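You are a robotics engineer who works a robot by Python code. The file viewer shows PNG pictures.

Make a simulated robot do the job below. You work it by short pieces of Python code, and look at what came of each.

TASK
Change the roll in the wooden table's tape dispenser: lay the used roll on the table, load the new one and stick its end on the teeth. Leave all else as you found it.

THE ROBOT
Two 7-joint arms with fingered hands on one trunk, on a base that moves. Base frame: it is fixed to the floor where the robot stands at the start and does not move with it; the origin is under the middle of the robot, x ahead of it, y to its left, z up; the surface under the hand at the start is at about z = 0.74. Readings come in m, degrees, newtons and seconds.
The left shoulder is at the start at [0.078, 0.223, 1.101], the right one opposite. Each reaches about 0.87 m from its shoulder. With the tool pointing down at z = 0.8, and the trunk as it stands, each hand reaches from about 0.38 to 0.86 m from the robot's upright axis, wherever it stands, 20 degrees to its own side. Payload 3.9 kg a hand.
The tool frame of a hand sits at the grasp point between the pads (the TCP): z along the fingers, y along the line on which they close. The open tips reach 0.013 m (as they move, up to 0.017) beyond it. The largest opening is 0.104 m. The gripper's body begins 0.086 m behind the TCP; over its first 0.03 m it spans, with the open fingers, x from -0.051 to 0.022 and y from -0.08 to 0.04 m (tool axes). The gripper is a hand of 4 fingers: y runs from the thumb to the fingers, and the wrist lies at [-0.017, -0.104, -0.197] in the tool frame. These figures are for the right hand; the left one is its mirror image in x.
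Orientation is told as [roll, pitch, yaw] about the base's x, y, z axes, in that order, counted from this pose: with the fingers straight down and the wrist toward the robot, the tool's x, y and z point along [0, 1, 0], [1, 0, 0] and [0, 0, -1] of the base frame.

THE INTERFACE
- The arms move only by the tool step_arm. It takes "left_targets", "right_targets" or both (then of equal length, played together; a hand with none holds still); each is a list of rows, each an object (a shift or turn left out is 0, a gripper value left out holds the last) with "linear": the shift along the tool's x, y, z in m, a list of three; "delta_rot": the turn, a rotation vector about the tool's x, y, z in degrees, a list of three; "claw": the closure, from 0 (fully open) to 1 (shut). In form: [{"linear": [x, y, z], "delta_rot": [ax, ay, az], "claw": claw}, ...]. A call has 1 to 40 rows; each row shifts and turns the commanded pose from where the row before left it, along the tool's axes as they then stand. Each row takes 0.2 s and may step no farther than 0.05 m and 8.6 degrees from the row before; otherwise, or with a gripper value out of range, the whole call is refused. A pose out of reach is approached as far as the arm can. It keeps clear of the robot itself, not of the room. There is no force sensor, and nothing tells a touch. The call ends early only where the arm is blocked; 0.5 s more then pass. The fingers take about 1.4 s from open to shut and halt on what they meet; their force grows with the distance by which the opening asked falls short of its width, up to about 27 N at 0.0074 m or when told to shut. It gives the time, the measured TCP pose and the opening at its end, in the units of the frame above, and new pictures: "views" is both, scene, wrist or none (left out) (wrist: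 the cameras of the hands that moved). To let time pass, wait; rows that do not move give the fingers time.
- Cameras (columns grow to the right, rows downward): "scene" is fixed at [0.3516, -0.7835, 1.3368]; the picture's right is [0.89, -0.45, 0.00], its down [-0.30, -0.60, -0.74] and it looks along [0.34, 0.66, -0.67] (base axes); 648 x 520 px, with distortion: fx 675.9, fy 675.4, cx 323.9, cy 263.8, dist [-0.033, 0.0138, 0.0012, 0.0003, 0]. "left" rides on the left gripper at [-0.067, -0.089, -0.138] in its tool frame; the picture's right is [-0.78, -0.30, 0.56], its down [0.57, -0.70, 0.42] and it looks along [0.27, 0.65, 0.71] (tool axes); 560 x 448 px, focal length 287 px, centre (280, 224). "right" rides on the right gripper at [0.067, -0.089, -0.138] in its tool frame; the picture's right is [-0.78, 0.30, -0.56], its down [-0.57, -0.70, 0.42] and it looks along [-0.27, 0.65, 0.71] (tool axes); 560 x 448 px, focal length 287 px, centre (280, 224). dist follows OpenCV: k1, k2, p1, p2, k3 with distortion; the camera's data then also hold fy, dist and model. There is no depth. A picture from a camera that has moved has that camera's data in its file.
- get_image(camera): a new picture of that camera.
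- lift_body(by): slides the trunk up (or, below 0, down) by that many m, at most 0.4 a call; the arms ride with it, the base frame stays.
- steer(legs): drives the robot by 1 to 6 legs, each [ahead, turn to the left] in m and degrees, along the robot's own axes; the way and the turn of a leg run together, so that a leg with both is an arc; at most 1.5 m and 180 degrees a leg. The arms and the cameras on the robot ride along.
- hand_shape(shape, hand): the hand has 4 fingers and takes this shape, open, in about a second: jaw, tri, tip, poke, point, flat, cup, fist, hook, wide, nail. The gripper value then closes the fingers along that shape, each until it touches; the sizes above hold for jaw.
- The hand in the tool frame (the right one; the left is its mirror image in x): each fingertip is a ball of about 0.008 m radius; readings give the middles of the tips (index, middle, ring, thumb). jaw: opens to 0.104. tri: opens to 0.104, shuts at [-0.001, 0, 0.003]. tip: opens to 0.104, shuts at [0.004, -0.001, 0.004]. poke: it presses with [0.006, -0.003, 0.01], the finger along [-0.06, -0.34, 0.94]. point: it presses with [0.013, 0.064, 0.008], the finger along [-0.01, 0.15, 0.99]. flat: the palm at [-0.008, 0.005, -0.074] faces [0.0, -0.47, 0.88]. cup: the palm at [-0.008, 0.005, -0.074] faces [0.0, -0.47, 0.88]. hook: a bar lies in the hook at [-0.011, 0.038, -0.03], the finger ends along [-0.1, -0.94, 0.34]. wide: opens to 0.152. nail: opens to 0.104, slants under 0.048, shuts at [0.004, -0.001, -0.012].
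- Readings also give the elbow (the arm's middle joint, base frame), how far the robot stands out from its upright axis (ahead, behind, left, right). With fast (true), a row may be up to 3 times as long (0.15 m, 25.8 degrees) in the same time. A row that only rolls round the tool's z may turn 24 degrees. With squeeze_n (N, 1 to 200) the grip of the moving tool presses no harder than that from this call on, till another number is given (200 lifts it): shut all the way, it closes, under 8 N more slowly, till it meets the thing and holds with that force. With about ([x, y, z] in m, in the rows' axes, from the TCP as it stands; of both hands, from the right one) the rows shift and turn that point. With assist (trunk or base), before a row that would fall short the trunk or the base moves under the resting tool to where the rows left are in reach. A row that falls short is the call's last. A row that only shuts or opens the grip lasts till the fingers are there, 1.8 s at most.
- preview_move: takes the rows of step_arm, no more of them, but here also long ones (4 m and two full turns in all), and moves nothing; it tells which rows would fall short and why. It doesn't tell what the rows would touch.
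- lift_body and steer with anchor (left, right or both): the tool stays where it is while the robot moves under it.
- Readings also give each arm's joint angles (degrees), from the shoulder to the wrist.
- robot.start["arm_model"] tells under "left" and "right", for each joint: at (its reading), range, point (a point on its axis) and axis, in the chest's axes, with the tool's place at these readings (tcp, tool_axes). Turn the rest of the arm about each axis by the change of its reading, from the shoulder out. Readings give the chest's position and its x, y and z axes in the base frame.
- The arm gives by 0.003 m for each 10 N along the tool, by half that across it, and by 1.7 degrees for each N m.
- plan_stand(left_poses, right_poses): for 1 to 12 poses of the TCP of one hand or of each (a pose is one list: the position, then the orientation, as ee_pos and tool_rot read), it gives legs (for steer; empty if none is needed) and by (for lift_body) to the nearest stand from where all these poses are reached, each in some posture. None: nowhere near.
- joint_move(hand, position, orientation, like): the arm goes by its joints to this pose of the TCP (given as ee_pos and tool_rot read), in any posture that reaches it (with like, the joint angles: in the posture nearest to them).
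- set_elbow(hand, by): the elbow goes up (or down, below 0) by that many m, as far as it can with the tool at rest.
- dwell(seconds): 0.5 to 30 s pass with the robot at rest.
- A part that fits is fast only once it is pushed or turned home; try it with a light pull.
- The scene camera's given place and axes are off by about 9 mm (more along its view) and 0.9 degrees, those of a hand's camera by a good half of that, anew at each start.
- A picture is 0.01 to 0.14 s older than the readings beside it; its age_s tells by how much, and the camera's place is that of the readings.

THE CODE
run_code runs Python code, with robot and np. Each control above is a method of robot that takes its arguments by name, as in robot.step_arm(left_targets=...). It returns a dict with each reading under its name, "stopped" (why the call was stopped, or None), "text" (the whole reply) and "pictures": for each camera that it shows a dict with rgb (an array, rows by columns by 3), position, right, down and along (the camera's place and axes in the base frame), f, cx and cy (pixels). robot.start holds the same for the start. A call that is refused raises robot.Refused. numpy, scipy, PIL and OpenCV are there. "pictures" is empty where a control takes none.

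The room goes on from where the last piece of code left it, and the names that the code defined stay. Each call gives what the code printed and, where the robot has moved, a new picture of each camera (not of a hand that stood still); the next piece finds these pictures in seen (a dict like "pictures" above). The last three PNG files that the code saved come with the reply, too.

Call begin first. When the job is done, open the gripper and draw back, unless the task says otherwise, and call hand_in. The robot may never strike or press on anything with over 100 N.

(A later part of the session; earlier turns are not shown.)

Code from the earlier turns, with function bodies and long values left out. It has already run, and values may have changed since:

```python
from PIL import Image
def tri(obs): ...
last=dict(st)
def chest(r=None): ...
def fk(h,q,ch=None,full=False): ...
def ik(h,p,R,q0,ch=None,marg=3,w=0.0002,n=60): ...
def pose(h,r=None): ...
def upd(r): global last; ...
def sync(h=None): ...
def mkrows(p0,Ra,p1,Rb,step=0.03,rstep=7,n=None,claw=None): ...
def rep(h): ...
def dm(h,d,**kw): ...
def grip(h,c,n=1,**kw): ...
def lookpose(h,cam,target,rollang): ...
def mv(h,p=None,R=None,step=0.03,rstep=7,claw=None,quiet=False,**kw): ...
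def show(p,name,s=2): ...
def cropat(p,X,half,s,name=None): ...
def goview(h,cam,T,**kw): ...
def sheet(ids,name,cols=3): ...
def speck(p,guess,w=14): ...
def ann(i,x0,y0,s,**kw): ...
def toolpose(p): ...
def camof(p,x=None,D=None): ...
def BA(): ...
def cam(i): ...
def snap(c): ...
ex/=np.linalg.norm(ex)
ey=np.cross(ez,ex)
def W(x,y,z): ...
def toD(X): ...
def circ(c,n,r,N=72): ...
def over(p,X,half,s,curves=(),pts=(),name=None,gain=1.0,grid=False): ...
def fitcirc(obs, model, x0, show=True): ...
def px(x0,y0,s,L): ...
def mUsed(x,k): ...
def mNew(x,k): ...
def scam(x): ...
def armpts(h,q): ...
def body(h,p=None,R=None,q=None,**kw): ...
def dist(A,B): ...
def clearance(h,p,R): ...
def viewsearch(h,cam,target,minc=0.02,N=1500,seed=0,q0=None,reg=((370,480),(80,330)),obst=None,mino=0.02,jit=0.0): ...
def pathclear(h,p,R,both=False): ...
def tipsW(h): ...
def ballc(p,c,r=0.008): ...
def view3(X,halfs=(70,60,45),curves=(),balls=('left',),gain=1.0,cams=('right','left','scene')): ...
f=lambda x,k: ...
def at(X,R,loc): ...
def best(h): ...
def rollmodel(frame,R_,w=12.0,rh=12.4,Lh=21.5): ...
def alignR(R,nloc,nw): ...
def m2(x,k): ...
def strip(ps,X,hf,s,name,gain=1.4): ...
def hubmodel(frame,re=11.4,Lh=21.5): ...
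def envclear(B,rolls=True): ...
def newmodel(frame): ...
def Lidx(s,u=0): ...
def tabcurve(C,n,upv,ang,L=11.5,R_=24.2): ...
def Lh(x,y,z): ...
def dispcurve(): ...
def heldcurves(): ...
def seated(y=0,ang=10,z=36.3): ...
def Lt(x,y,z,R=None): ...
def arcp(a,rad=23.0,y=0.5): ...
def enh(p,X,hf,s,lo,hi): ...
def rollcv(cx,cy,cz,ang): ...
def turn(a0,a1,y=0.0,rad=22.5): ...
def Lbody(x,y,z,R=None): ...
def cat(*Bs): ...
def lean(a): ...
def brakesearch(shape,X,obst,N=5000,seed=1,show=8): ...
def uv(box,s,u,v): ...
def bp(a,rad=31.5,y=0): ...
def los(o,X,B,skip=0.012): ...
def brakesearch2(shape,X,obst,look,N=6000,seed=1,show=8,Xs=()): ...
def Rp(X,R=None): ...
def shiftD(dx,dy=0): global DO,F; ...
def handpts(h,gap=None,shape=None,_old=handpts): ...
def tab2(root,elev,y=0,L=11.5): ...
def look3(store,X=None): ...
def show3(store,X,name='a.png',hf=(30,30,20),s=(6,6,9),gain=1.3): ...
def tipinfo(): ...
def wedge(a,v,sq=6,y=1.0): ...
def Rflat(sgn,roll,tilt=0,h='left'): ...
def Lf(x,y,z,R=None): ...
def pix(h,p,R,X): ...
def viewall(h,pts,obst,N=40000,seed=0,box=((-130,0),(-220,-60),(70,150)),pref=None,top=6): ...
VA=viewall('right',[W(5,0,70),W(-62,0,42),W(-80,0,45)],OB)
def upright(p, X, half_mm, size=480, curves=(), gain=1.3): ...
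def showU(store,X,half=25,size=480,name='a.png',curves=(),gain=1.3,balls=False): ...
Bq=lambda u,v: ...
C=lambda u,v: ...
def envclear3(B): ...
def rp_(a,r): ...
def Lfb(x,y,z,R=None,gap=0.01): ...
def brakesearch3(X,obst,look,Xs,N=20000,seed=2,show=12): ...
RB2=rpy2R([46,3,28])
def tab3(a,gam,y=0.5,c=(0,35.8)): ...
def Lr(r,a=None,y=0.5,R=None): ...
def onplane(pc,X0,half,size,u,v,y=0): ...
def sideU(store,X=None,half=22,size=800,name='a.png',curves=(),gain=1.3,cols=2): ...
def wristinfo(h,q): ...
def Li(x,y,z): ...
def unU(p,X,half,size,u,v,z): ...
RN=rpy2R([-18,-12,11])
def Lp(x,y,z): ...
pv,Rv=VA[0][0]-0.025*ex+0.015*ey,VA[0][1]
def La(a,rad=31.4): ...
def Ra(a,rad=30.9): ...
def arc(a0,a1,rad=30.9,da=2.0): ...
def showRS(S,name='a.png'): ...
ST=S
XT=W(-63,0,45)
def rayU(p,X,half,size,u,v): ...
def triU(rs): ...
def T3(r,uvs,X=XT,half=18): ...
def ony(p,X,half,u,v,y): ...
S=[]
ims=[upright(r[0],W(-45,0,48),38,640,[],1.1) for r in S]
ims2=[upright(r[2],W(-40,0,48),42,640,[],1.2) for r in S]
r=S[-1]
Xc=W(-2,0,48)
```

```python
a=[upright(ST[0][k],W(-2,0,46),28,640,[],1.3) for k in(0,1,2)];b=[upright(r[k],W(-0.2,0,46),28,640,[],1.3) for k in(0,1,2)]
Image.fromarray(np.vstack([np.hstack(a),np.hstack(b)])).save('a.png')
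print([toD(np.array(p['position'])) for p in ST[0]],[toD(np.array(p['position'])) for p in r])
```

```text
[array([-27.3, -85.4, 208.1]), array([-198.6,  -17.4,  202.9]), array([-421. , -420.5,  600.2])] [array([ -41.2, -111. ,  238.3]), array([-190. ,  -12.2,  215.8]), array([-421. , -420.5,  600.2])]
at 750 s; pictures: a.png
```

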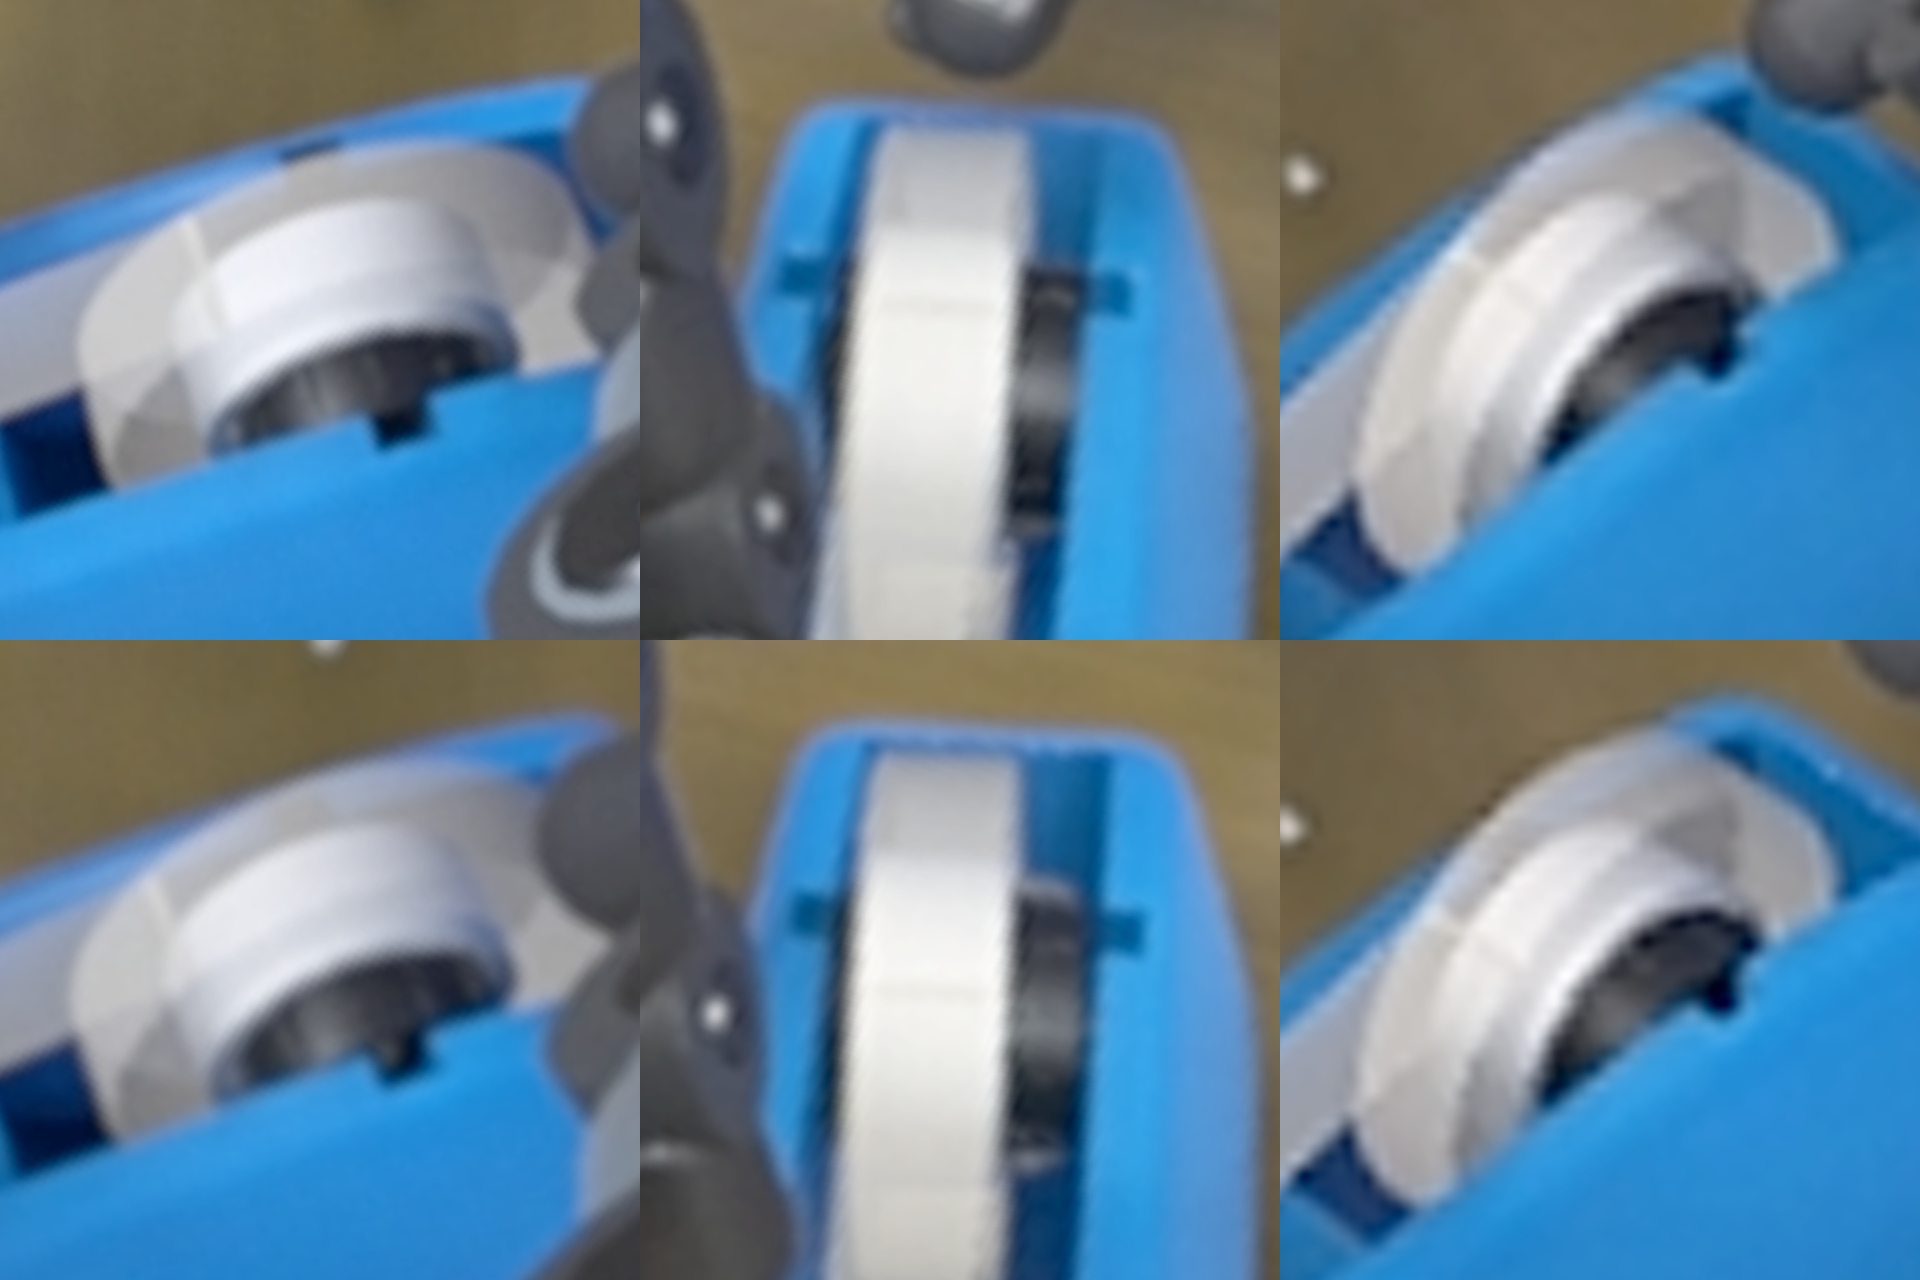

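```python
upd(robot.dwell(seconds=3.0));S=[];look3(S);r2=S[0]
XT=W(-61,0,45)
Image.fromarray(np.vstack([np.hstack([upright(p,XT,18,640,[],1.1) for p in r2]),np.hstack([upright(p,W(-0.2,0,46),28,640,[],1.3) for p in r2])])).save('a.png')
```

```text
at 753 s; pictures: scene, a.png
```

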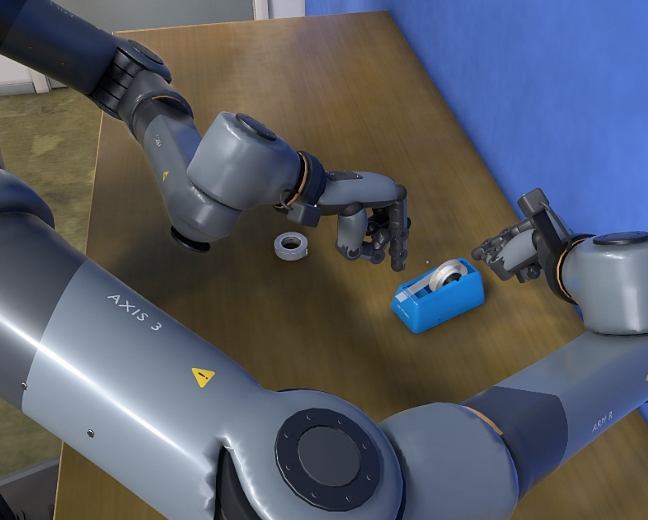

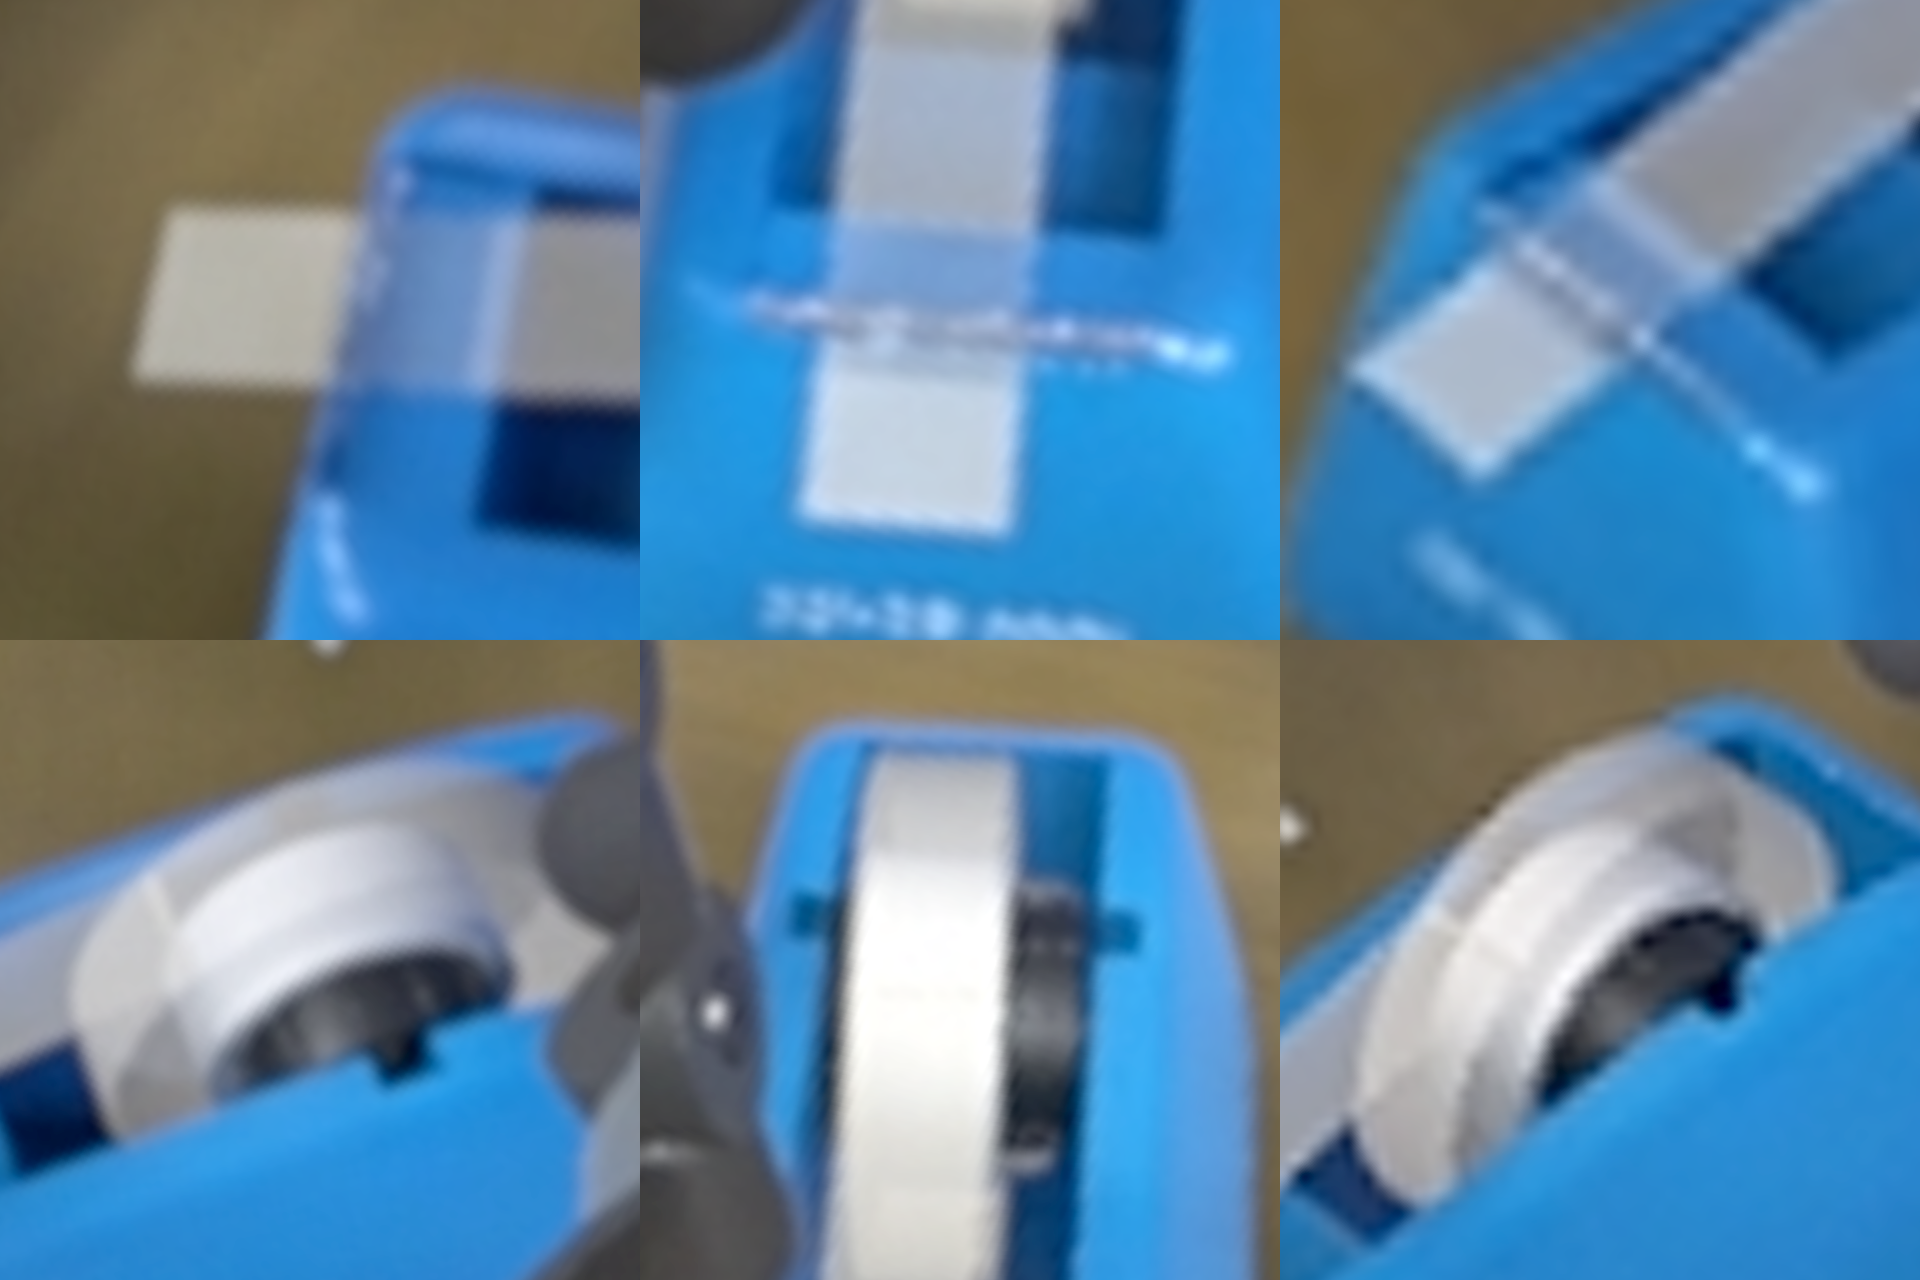

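```python
shiftD(1.8,0)
pv2=pv+0.012*ex+0.006*ey
for a,B in ((np.array([0.73,-0.45,0.88]),RB2),(np.array([0.74,-0.48,0.90]),VA[0][1]),(pv2,Rv)):
    c=pathclear('right',a,B,True);print(c)
    if min(c)<0.015: print('tight');break
    if not mv('right',a,B,step=0.015,rstep=6): break
upd(robot.dwell(seconds=0.5))
H0=[];look3(H0)
Image.fromarray(np.hstack([upright(H0[0][0],W(-2,0,50),30,900,rollcv(0,2.8,35.8,90)[:2]+[dispcurve()],1.2),upright(H0[0][0],W(-58,0,46),25,900,[],1.2)])).save('a.png')
```

```text
(np.float64(0.0255), np.float64(0.0723))
right pos [ 0.7288 -0.451   0.8763] rot [46.2, 3.2, 27.8] gap 0.0 err mm [-1.2 -1.  -3.7] deg [ 0.1  0.3 -0.2] q [34.0, 74.7, -45.8, 75.0, -39.7, 63.9, 152.6] t 754.9
(np.float64(0.0446), np.float64(0.1144))
right pos [ 0.7387 -0.4799  0.8972] rot [-45.7, -45.5, 93.1] gap 0.0 err mm [-1.3  0.1 -2.8] deg [ 0.2  0.3 -0.3] q [0.0, 50.9, -3.3, 85.1, -33.0, 60.6, 52.0] t 758.5
(np.float64(0.0301), np.float64(0.0696))
right pos [ 0.7803 -0.3824  0.8367] rot [-45.5, -45.6, 93.0] gap 0.0 err mm [-1.4  1.1 -3.6] deg [ 0.3  0.4 -0.3] q [8.3, 40.6, -15.1, 80.6, -38.0, 52.0, 46.6] t 760.8
at 761 s; pictures: scene, right, a.png
```

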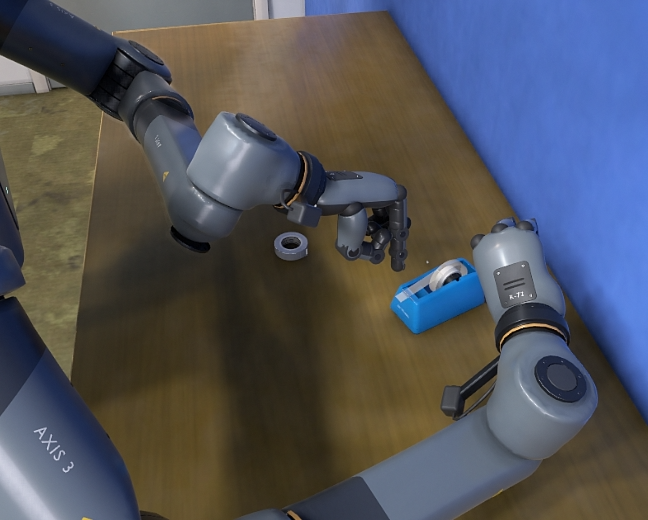

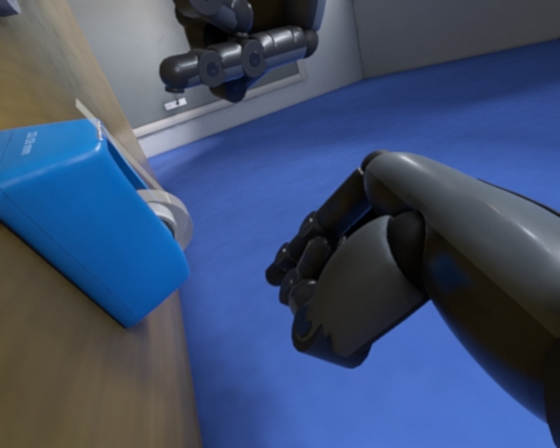

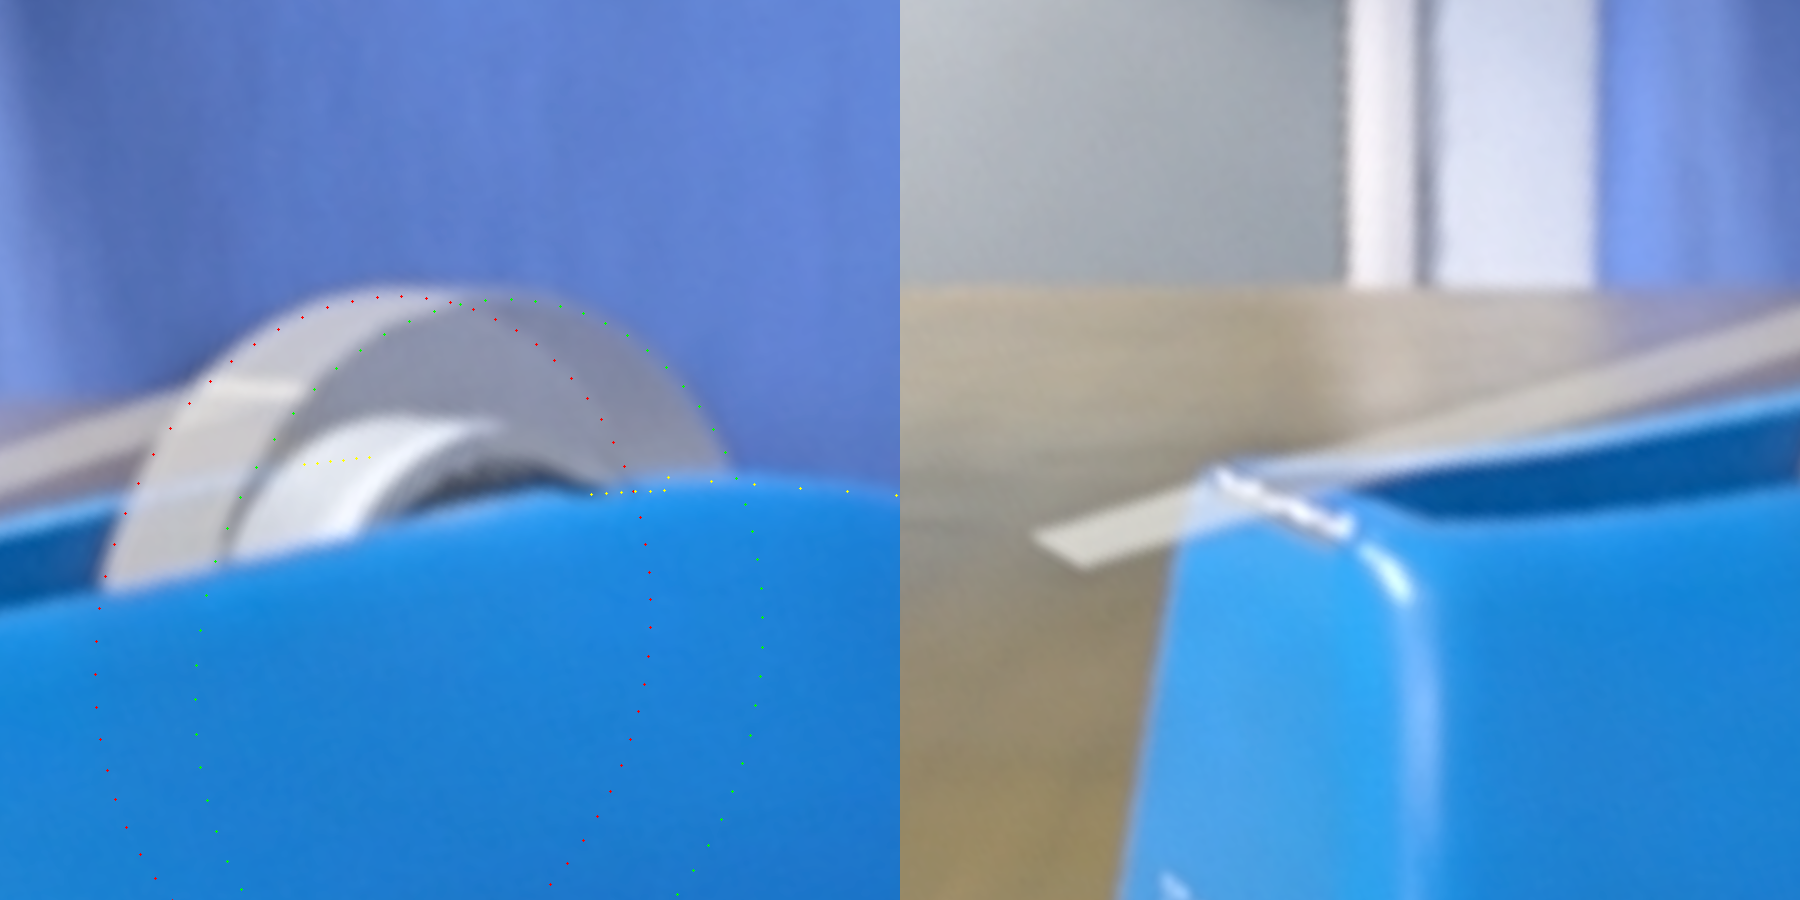

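```python
print(last['left_fingertips'][0])
mv('left',Lp(-8,26,85),RN,step=0.01,quiet=True)
mv('left',Lp(-8,21,57.5),RN,step=0.004,quiet=True)
mv('left',Lp(-7,16.5,57.5),RN,step=0.0015);print(toD(tipsW('left')[0]))
S=[];look3(S)
for (x,y) in ((-4,15.2),(-1,14.2),(2,13.2),(5,12.4)):
    mv('left',Lp(x,y,57.5),RN,step=0.0008,quiet=True);print(toD(tipsW('left')[0]));look3(S)
ims=[upright(r[0],W(-35,0,50),42,384,[],1.2) for r in S];ims2=[upright(r[1],W(-22,0,50),42,384,[],1.2) for r in S];ims3=[upright(r[2],W(-32,0,50),46,384,[],1.2) for r in S]
Image.fromarray(np.vstack([np.hstack(ims),np.hstack(ims2),np.hstack(ims3)])).save('a.png')
```

```text
[-0.0068, 0.0, 0.0036]
left pos [ 0.7274 -0.3125  0.7976] rot [-17.8, -12.3, 11.3] gap 0.0 err mm [-1.   2.1 -0.5] deg [ 0.2 -0.3  0.3] q [47.7, 17.0, -73.1, 97.8, -1.7, -81.2, 104.4] t 766.3
[-7.6 18.8 56.3]
[-2.7 17.1 56.7]
[-0.9 16.6 56.6]
[ 2.8 13.4 56.1]
[ 6.1 14.9 56.6]
at 771 s; pictures: scene, left, a.png
```

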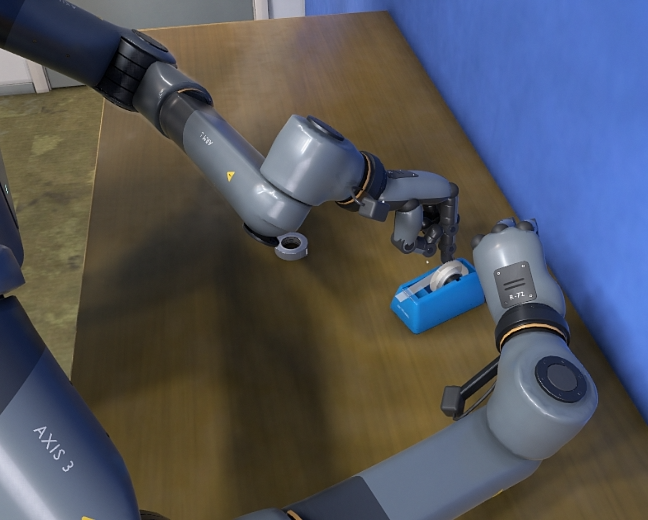

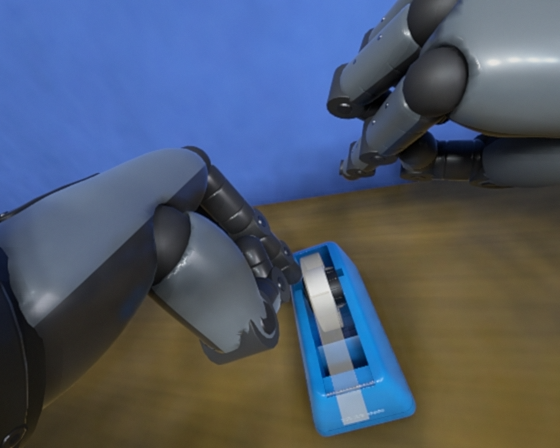

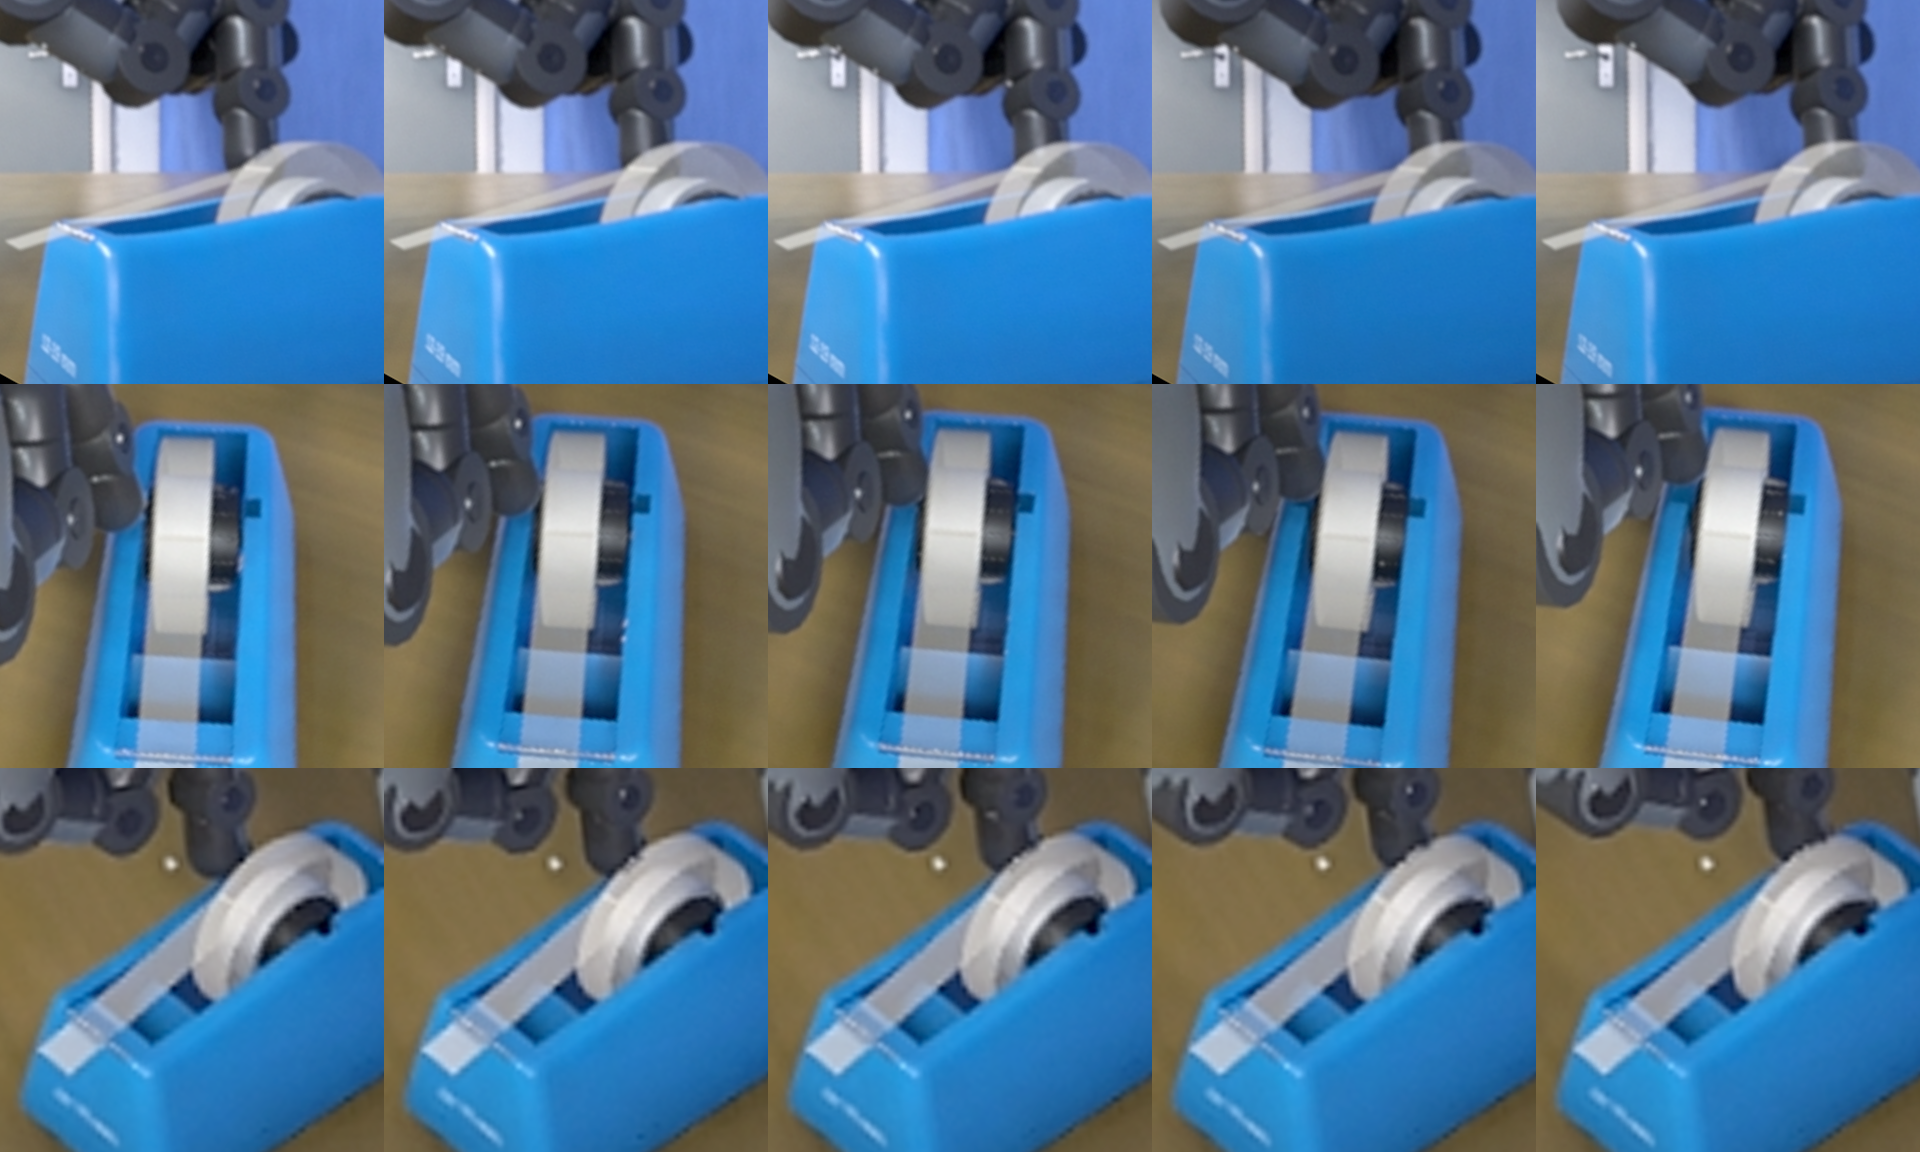

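```python
sel=[S[0],S[3],S[4]]
ims=[upright(r[2],W(-4,2,52),26,640,[],1.1) for r in sel];ims2=[upright(r[0],W(-6,2,54),22,640,[],1.1) for r in sel]
Image.fromarray(np.vstack([np.hstack(ims),np.hstack(ims2)])).save('a.png')
ims=[upright(r[1],W(-4,4,54),24,640,[],1.3) for r in sel];ims2=[upright(r[2],W(-62,2,44),16,640,[],1.1) for r in sel]
Image.fromarray(np.vstack([np.hstack(ims),np.hstack(ims2)])).save('b.png')
```

```text
at 771 s; pictures: a.png, b.png
```

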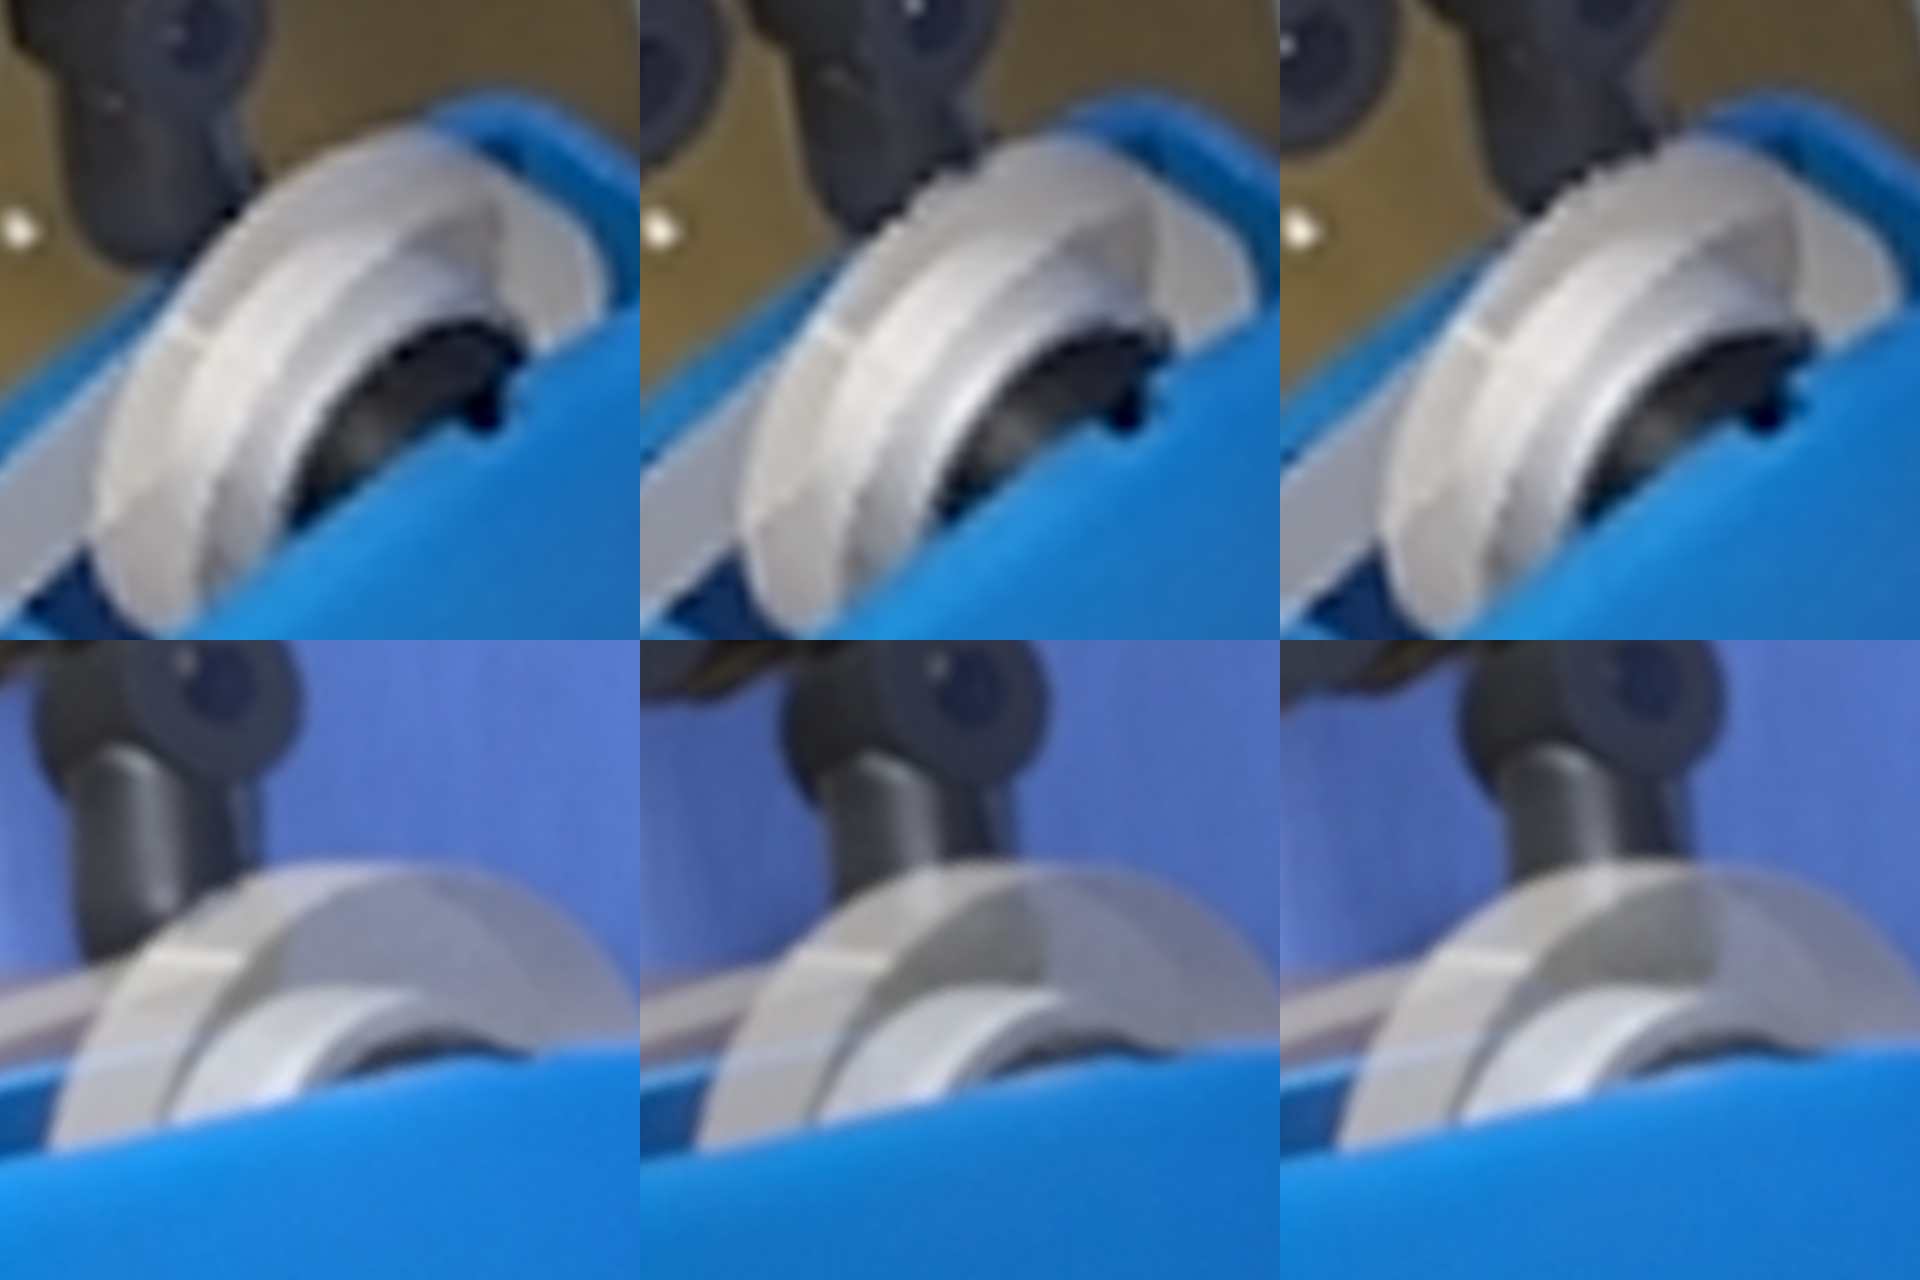

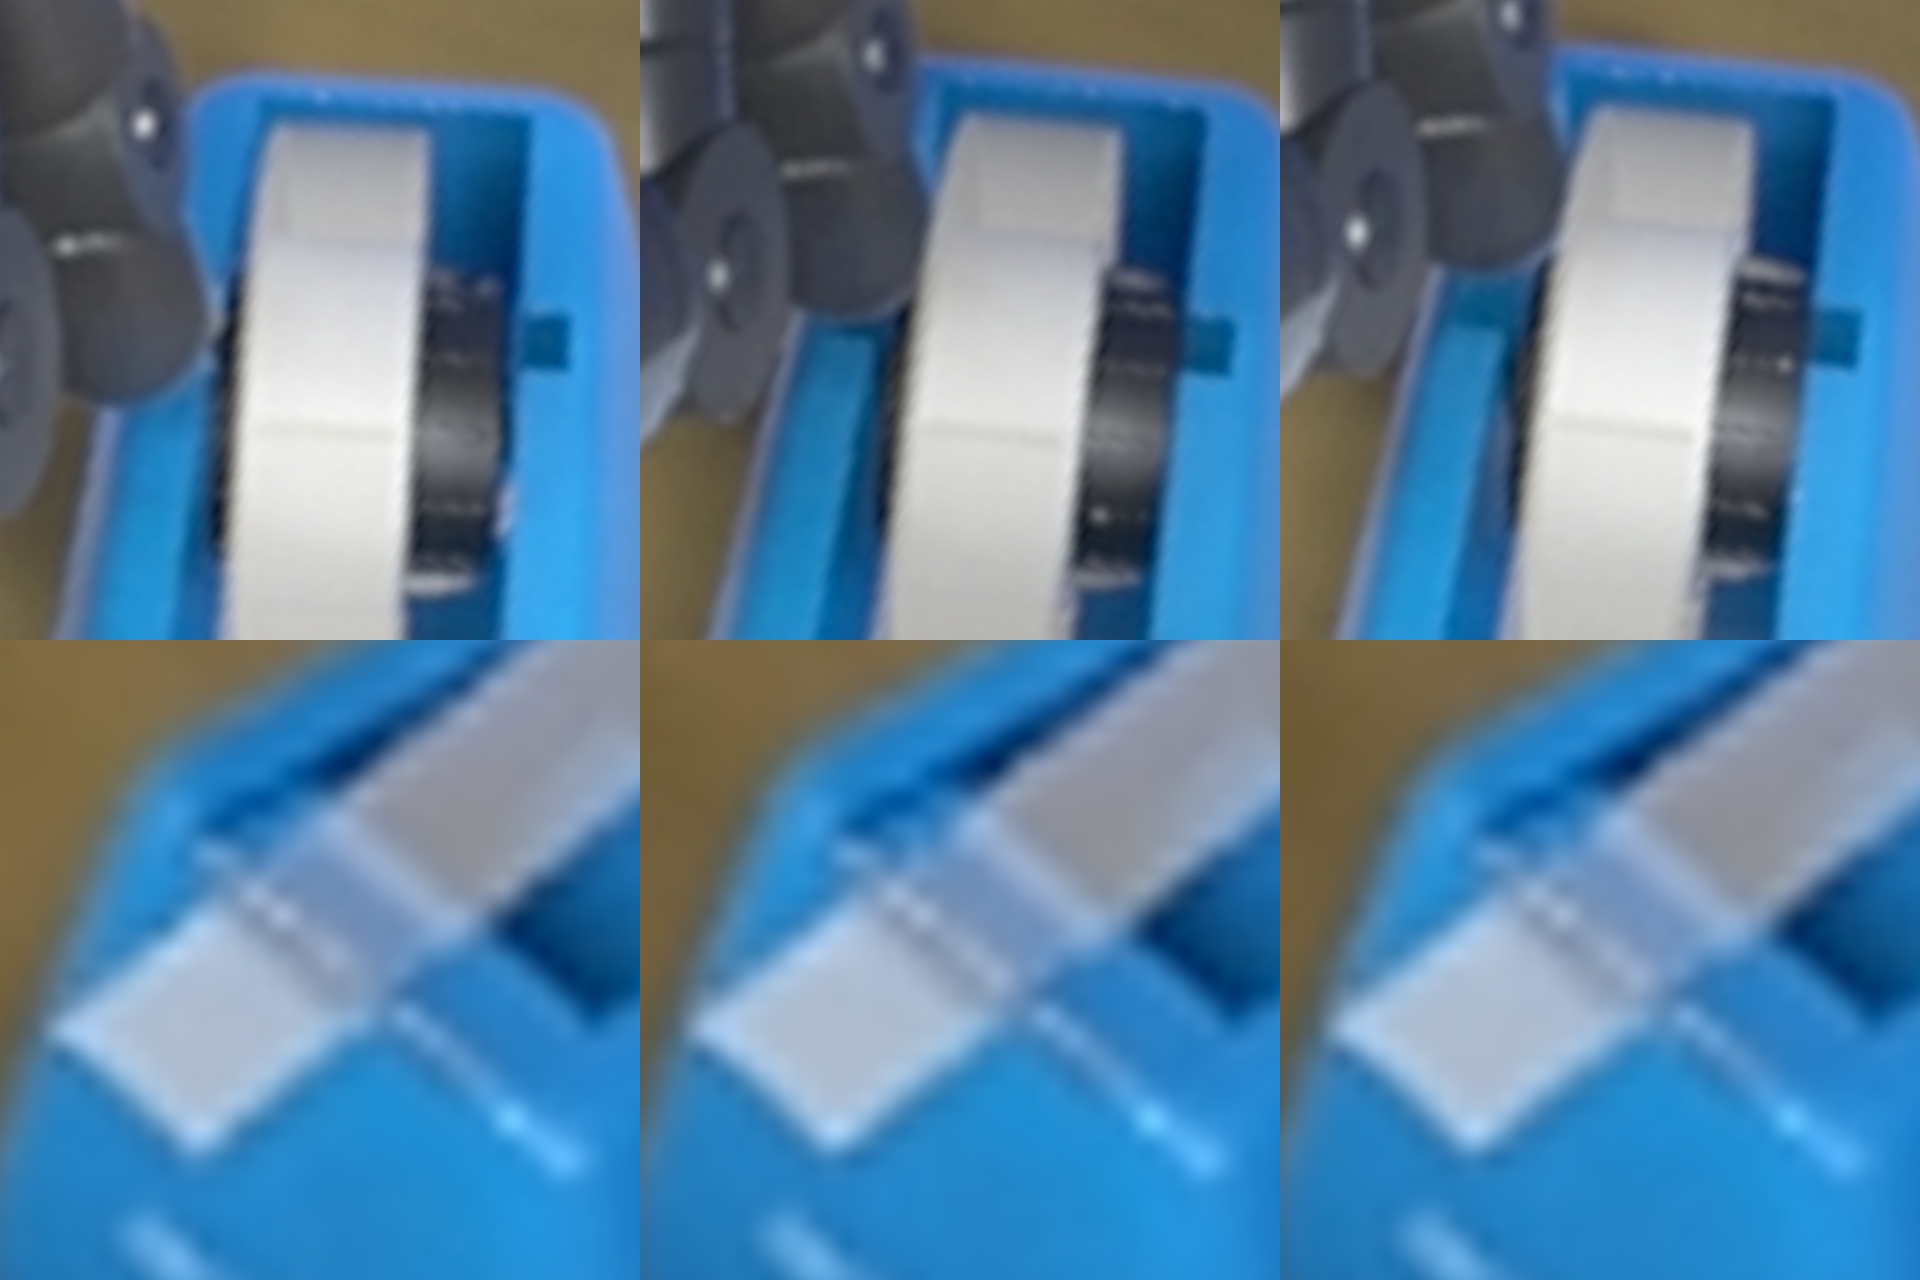

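```python
mv('left',Lp(4,24,60),RN,step=0.003,quiet=True)
mv('left',Lp(-10,30,80),RN,step=0.008,quiet=True)
mv('left',Lp(-77,24,75),RN,step=0.015,quiet=True)
q=ik('left',Lp(-75,14,41.5),RN,last['left_joint angles'])[0];print(wristinfo('left',q))
mv('left',Lp(-77,19,41.5),RN,step=0.005);print(toD(tipsW('left')[0]))
S=[];look3(S)
showU(S,W(-66,5,43),26,640,'a.png')
```

```text
(array([ 0.509, -0.274,  0.939]), 197, array([-0.62,  0.  , -0.78]))
left pos [ 0.6589 -0.3161  0.7801] rot [-17.8, -12.3, 11.3] gap 0.0 err mm [ 0.5  2.  -2. ] deg [ 0.2 -0.3  0.3] q [43.4, 17.0, -79.1, 105.7, -7.4, -88.4, 108.8] t 776.7
[-76.1  21.   38.8]
at 777 s; pictures: scene, left, a.png
```

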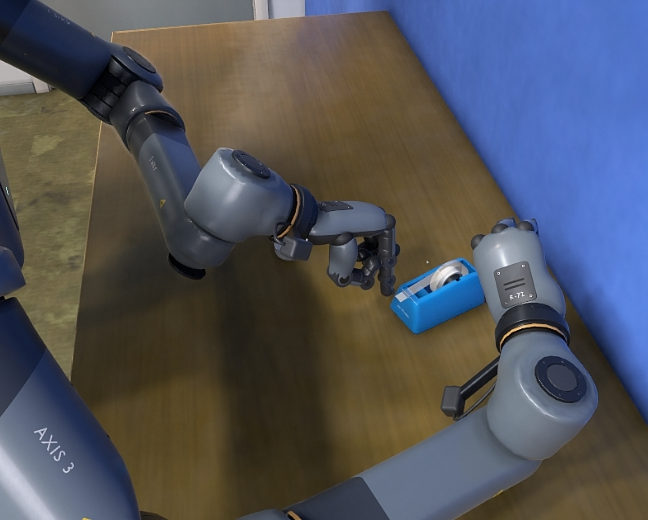

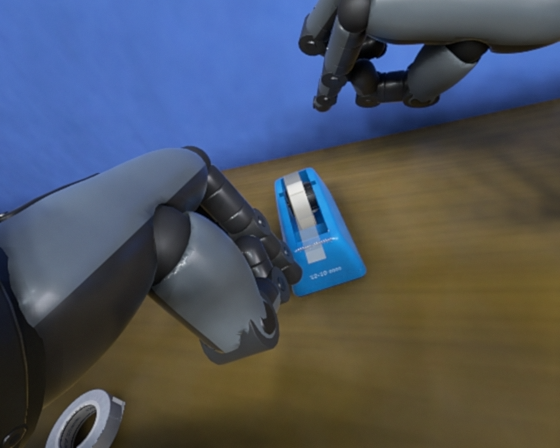

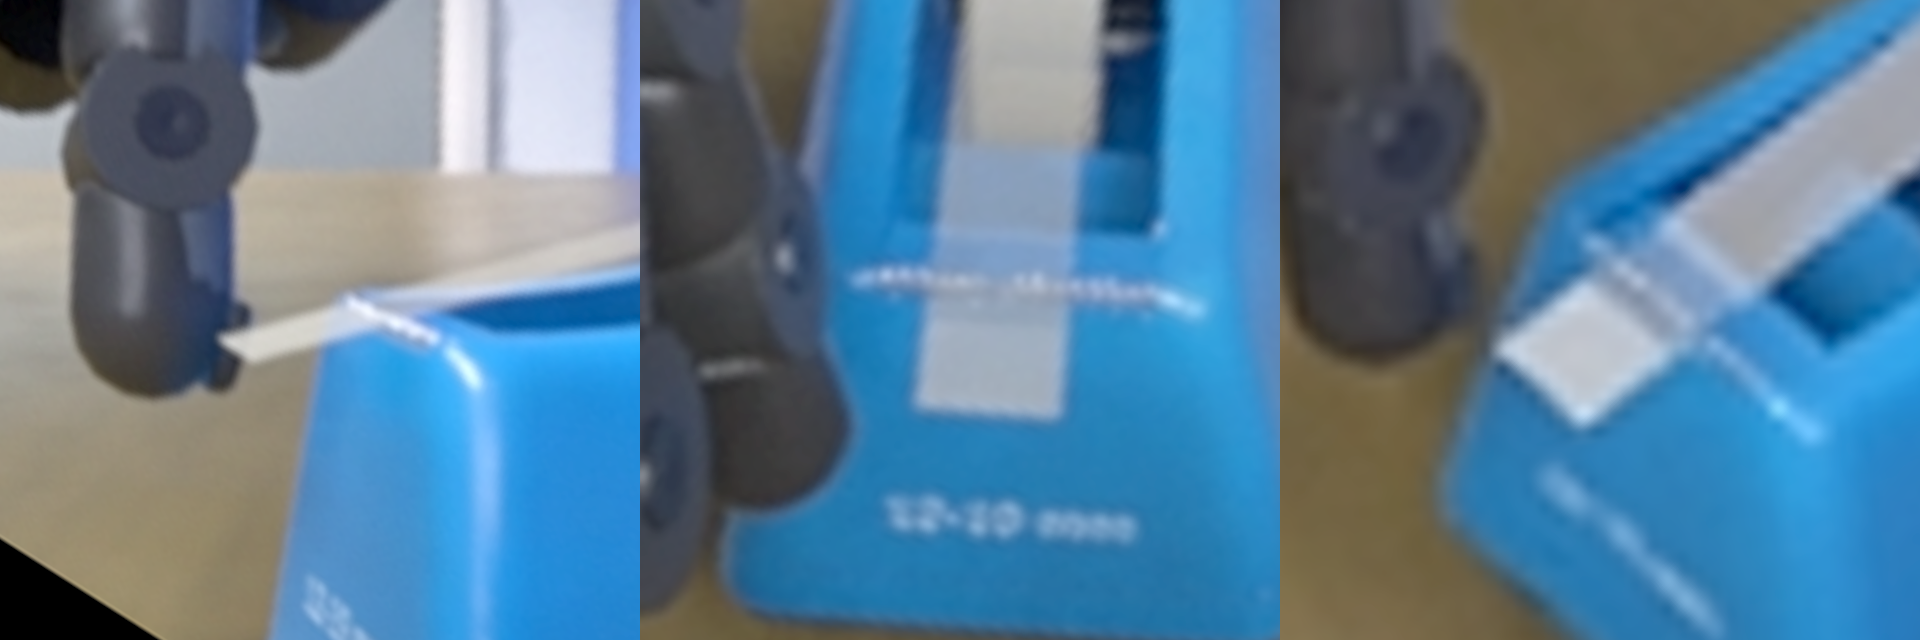

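```python
S=[]
for y in (14.8,13.9,13.0,12.2):
    mv('left',Lp(-75,y,42.3),RN,step=0.001 if y>14 else 0.0003,quiet=True);print(toD(tipsW('left')[0]));look3(S)
ims=[upright(r[1],W(-42,2,47),40,480,[],1.2) for r in S];ims2=[upright(r[2],W(-64,2,44),18,480,[],1.1) for r in S];ims3=[upright(r[2],W(-6,2,52),26,480,[],1.1) for r in S]
Image.fromarray(np.vstack([np.hstack(ims),np.hstack(ims2),np.hstack(ims3)])).save('a.png')
```

```text
[-75.5  17.7  40.5]
[-74.6  16.4  40.2]
[-76.2  16.1  41.1]
[-75.   16.1  40.3]
at 780 s; pictures: scene, left, a.png
```

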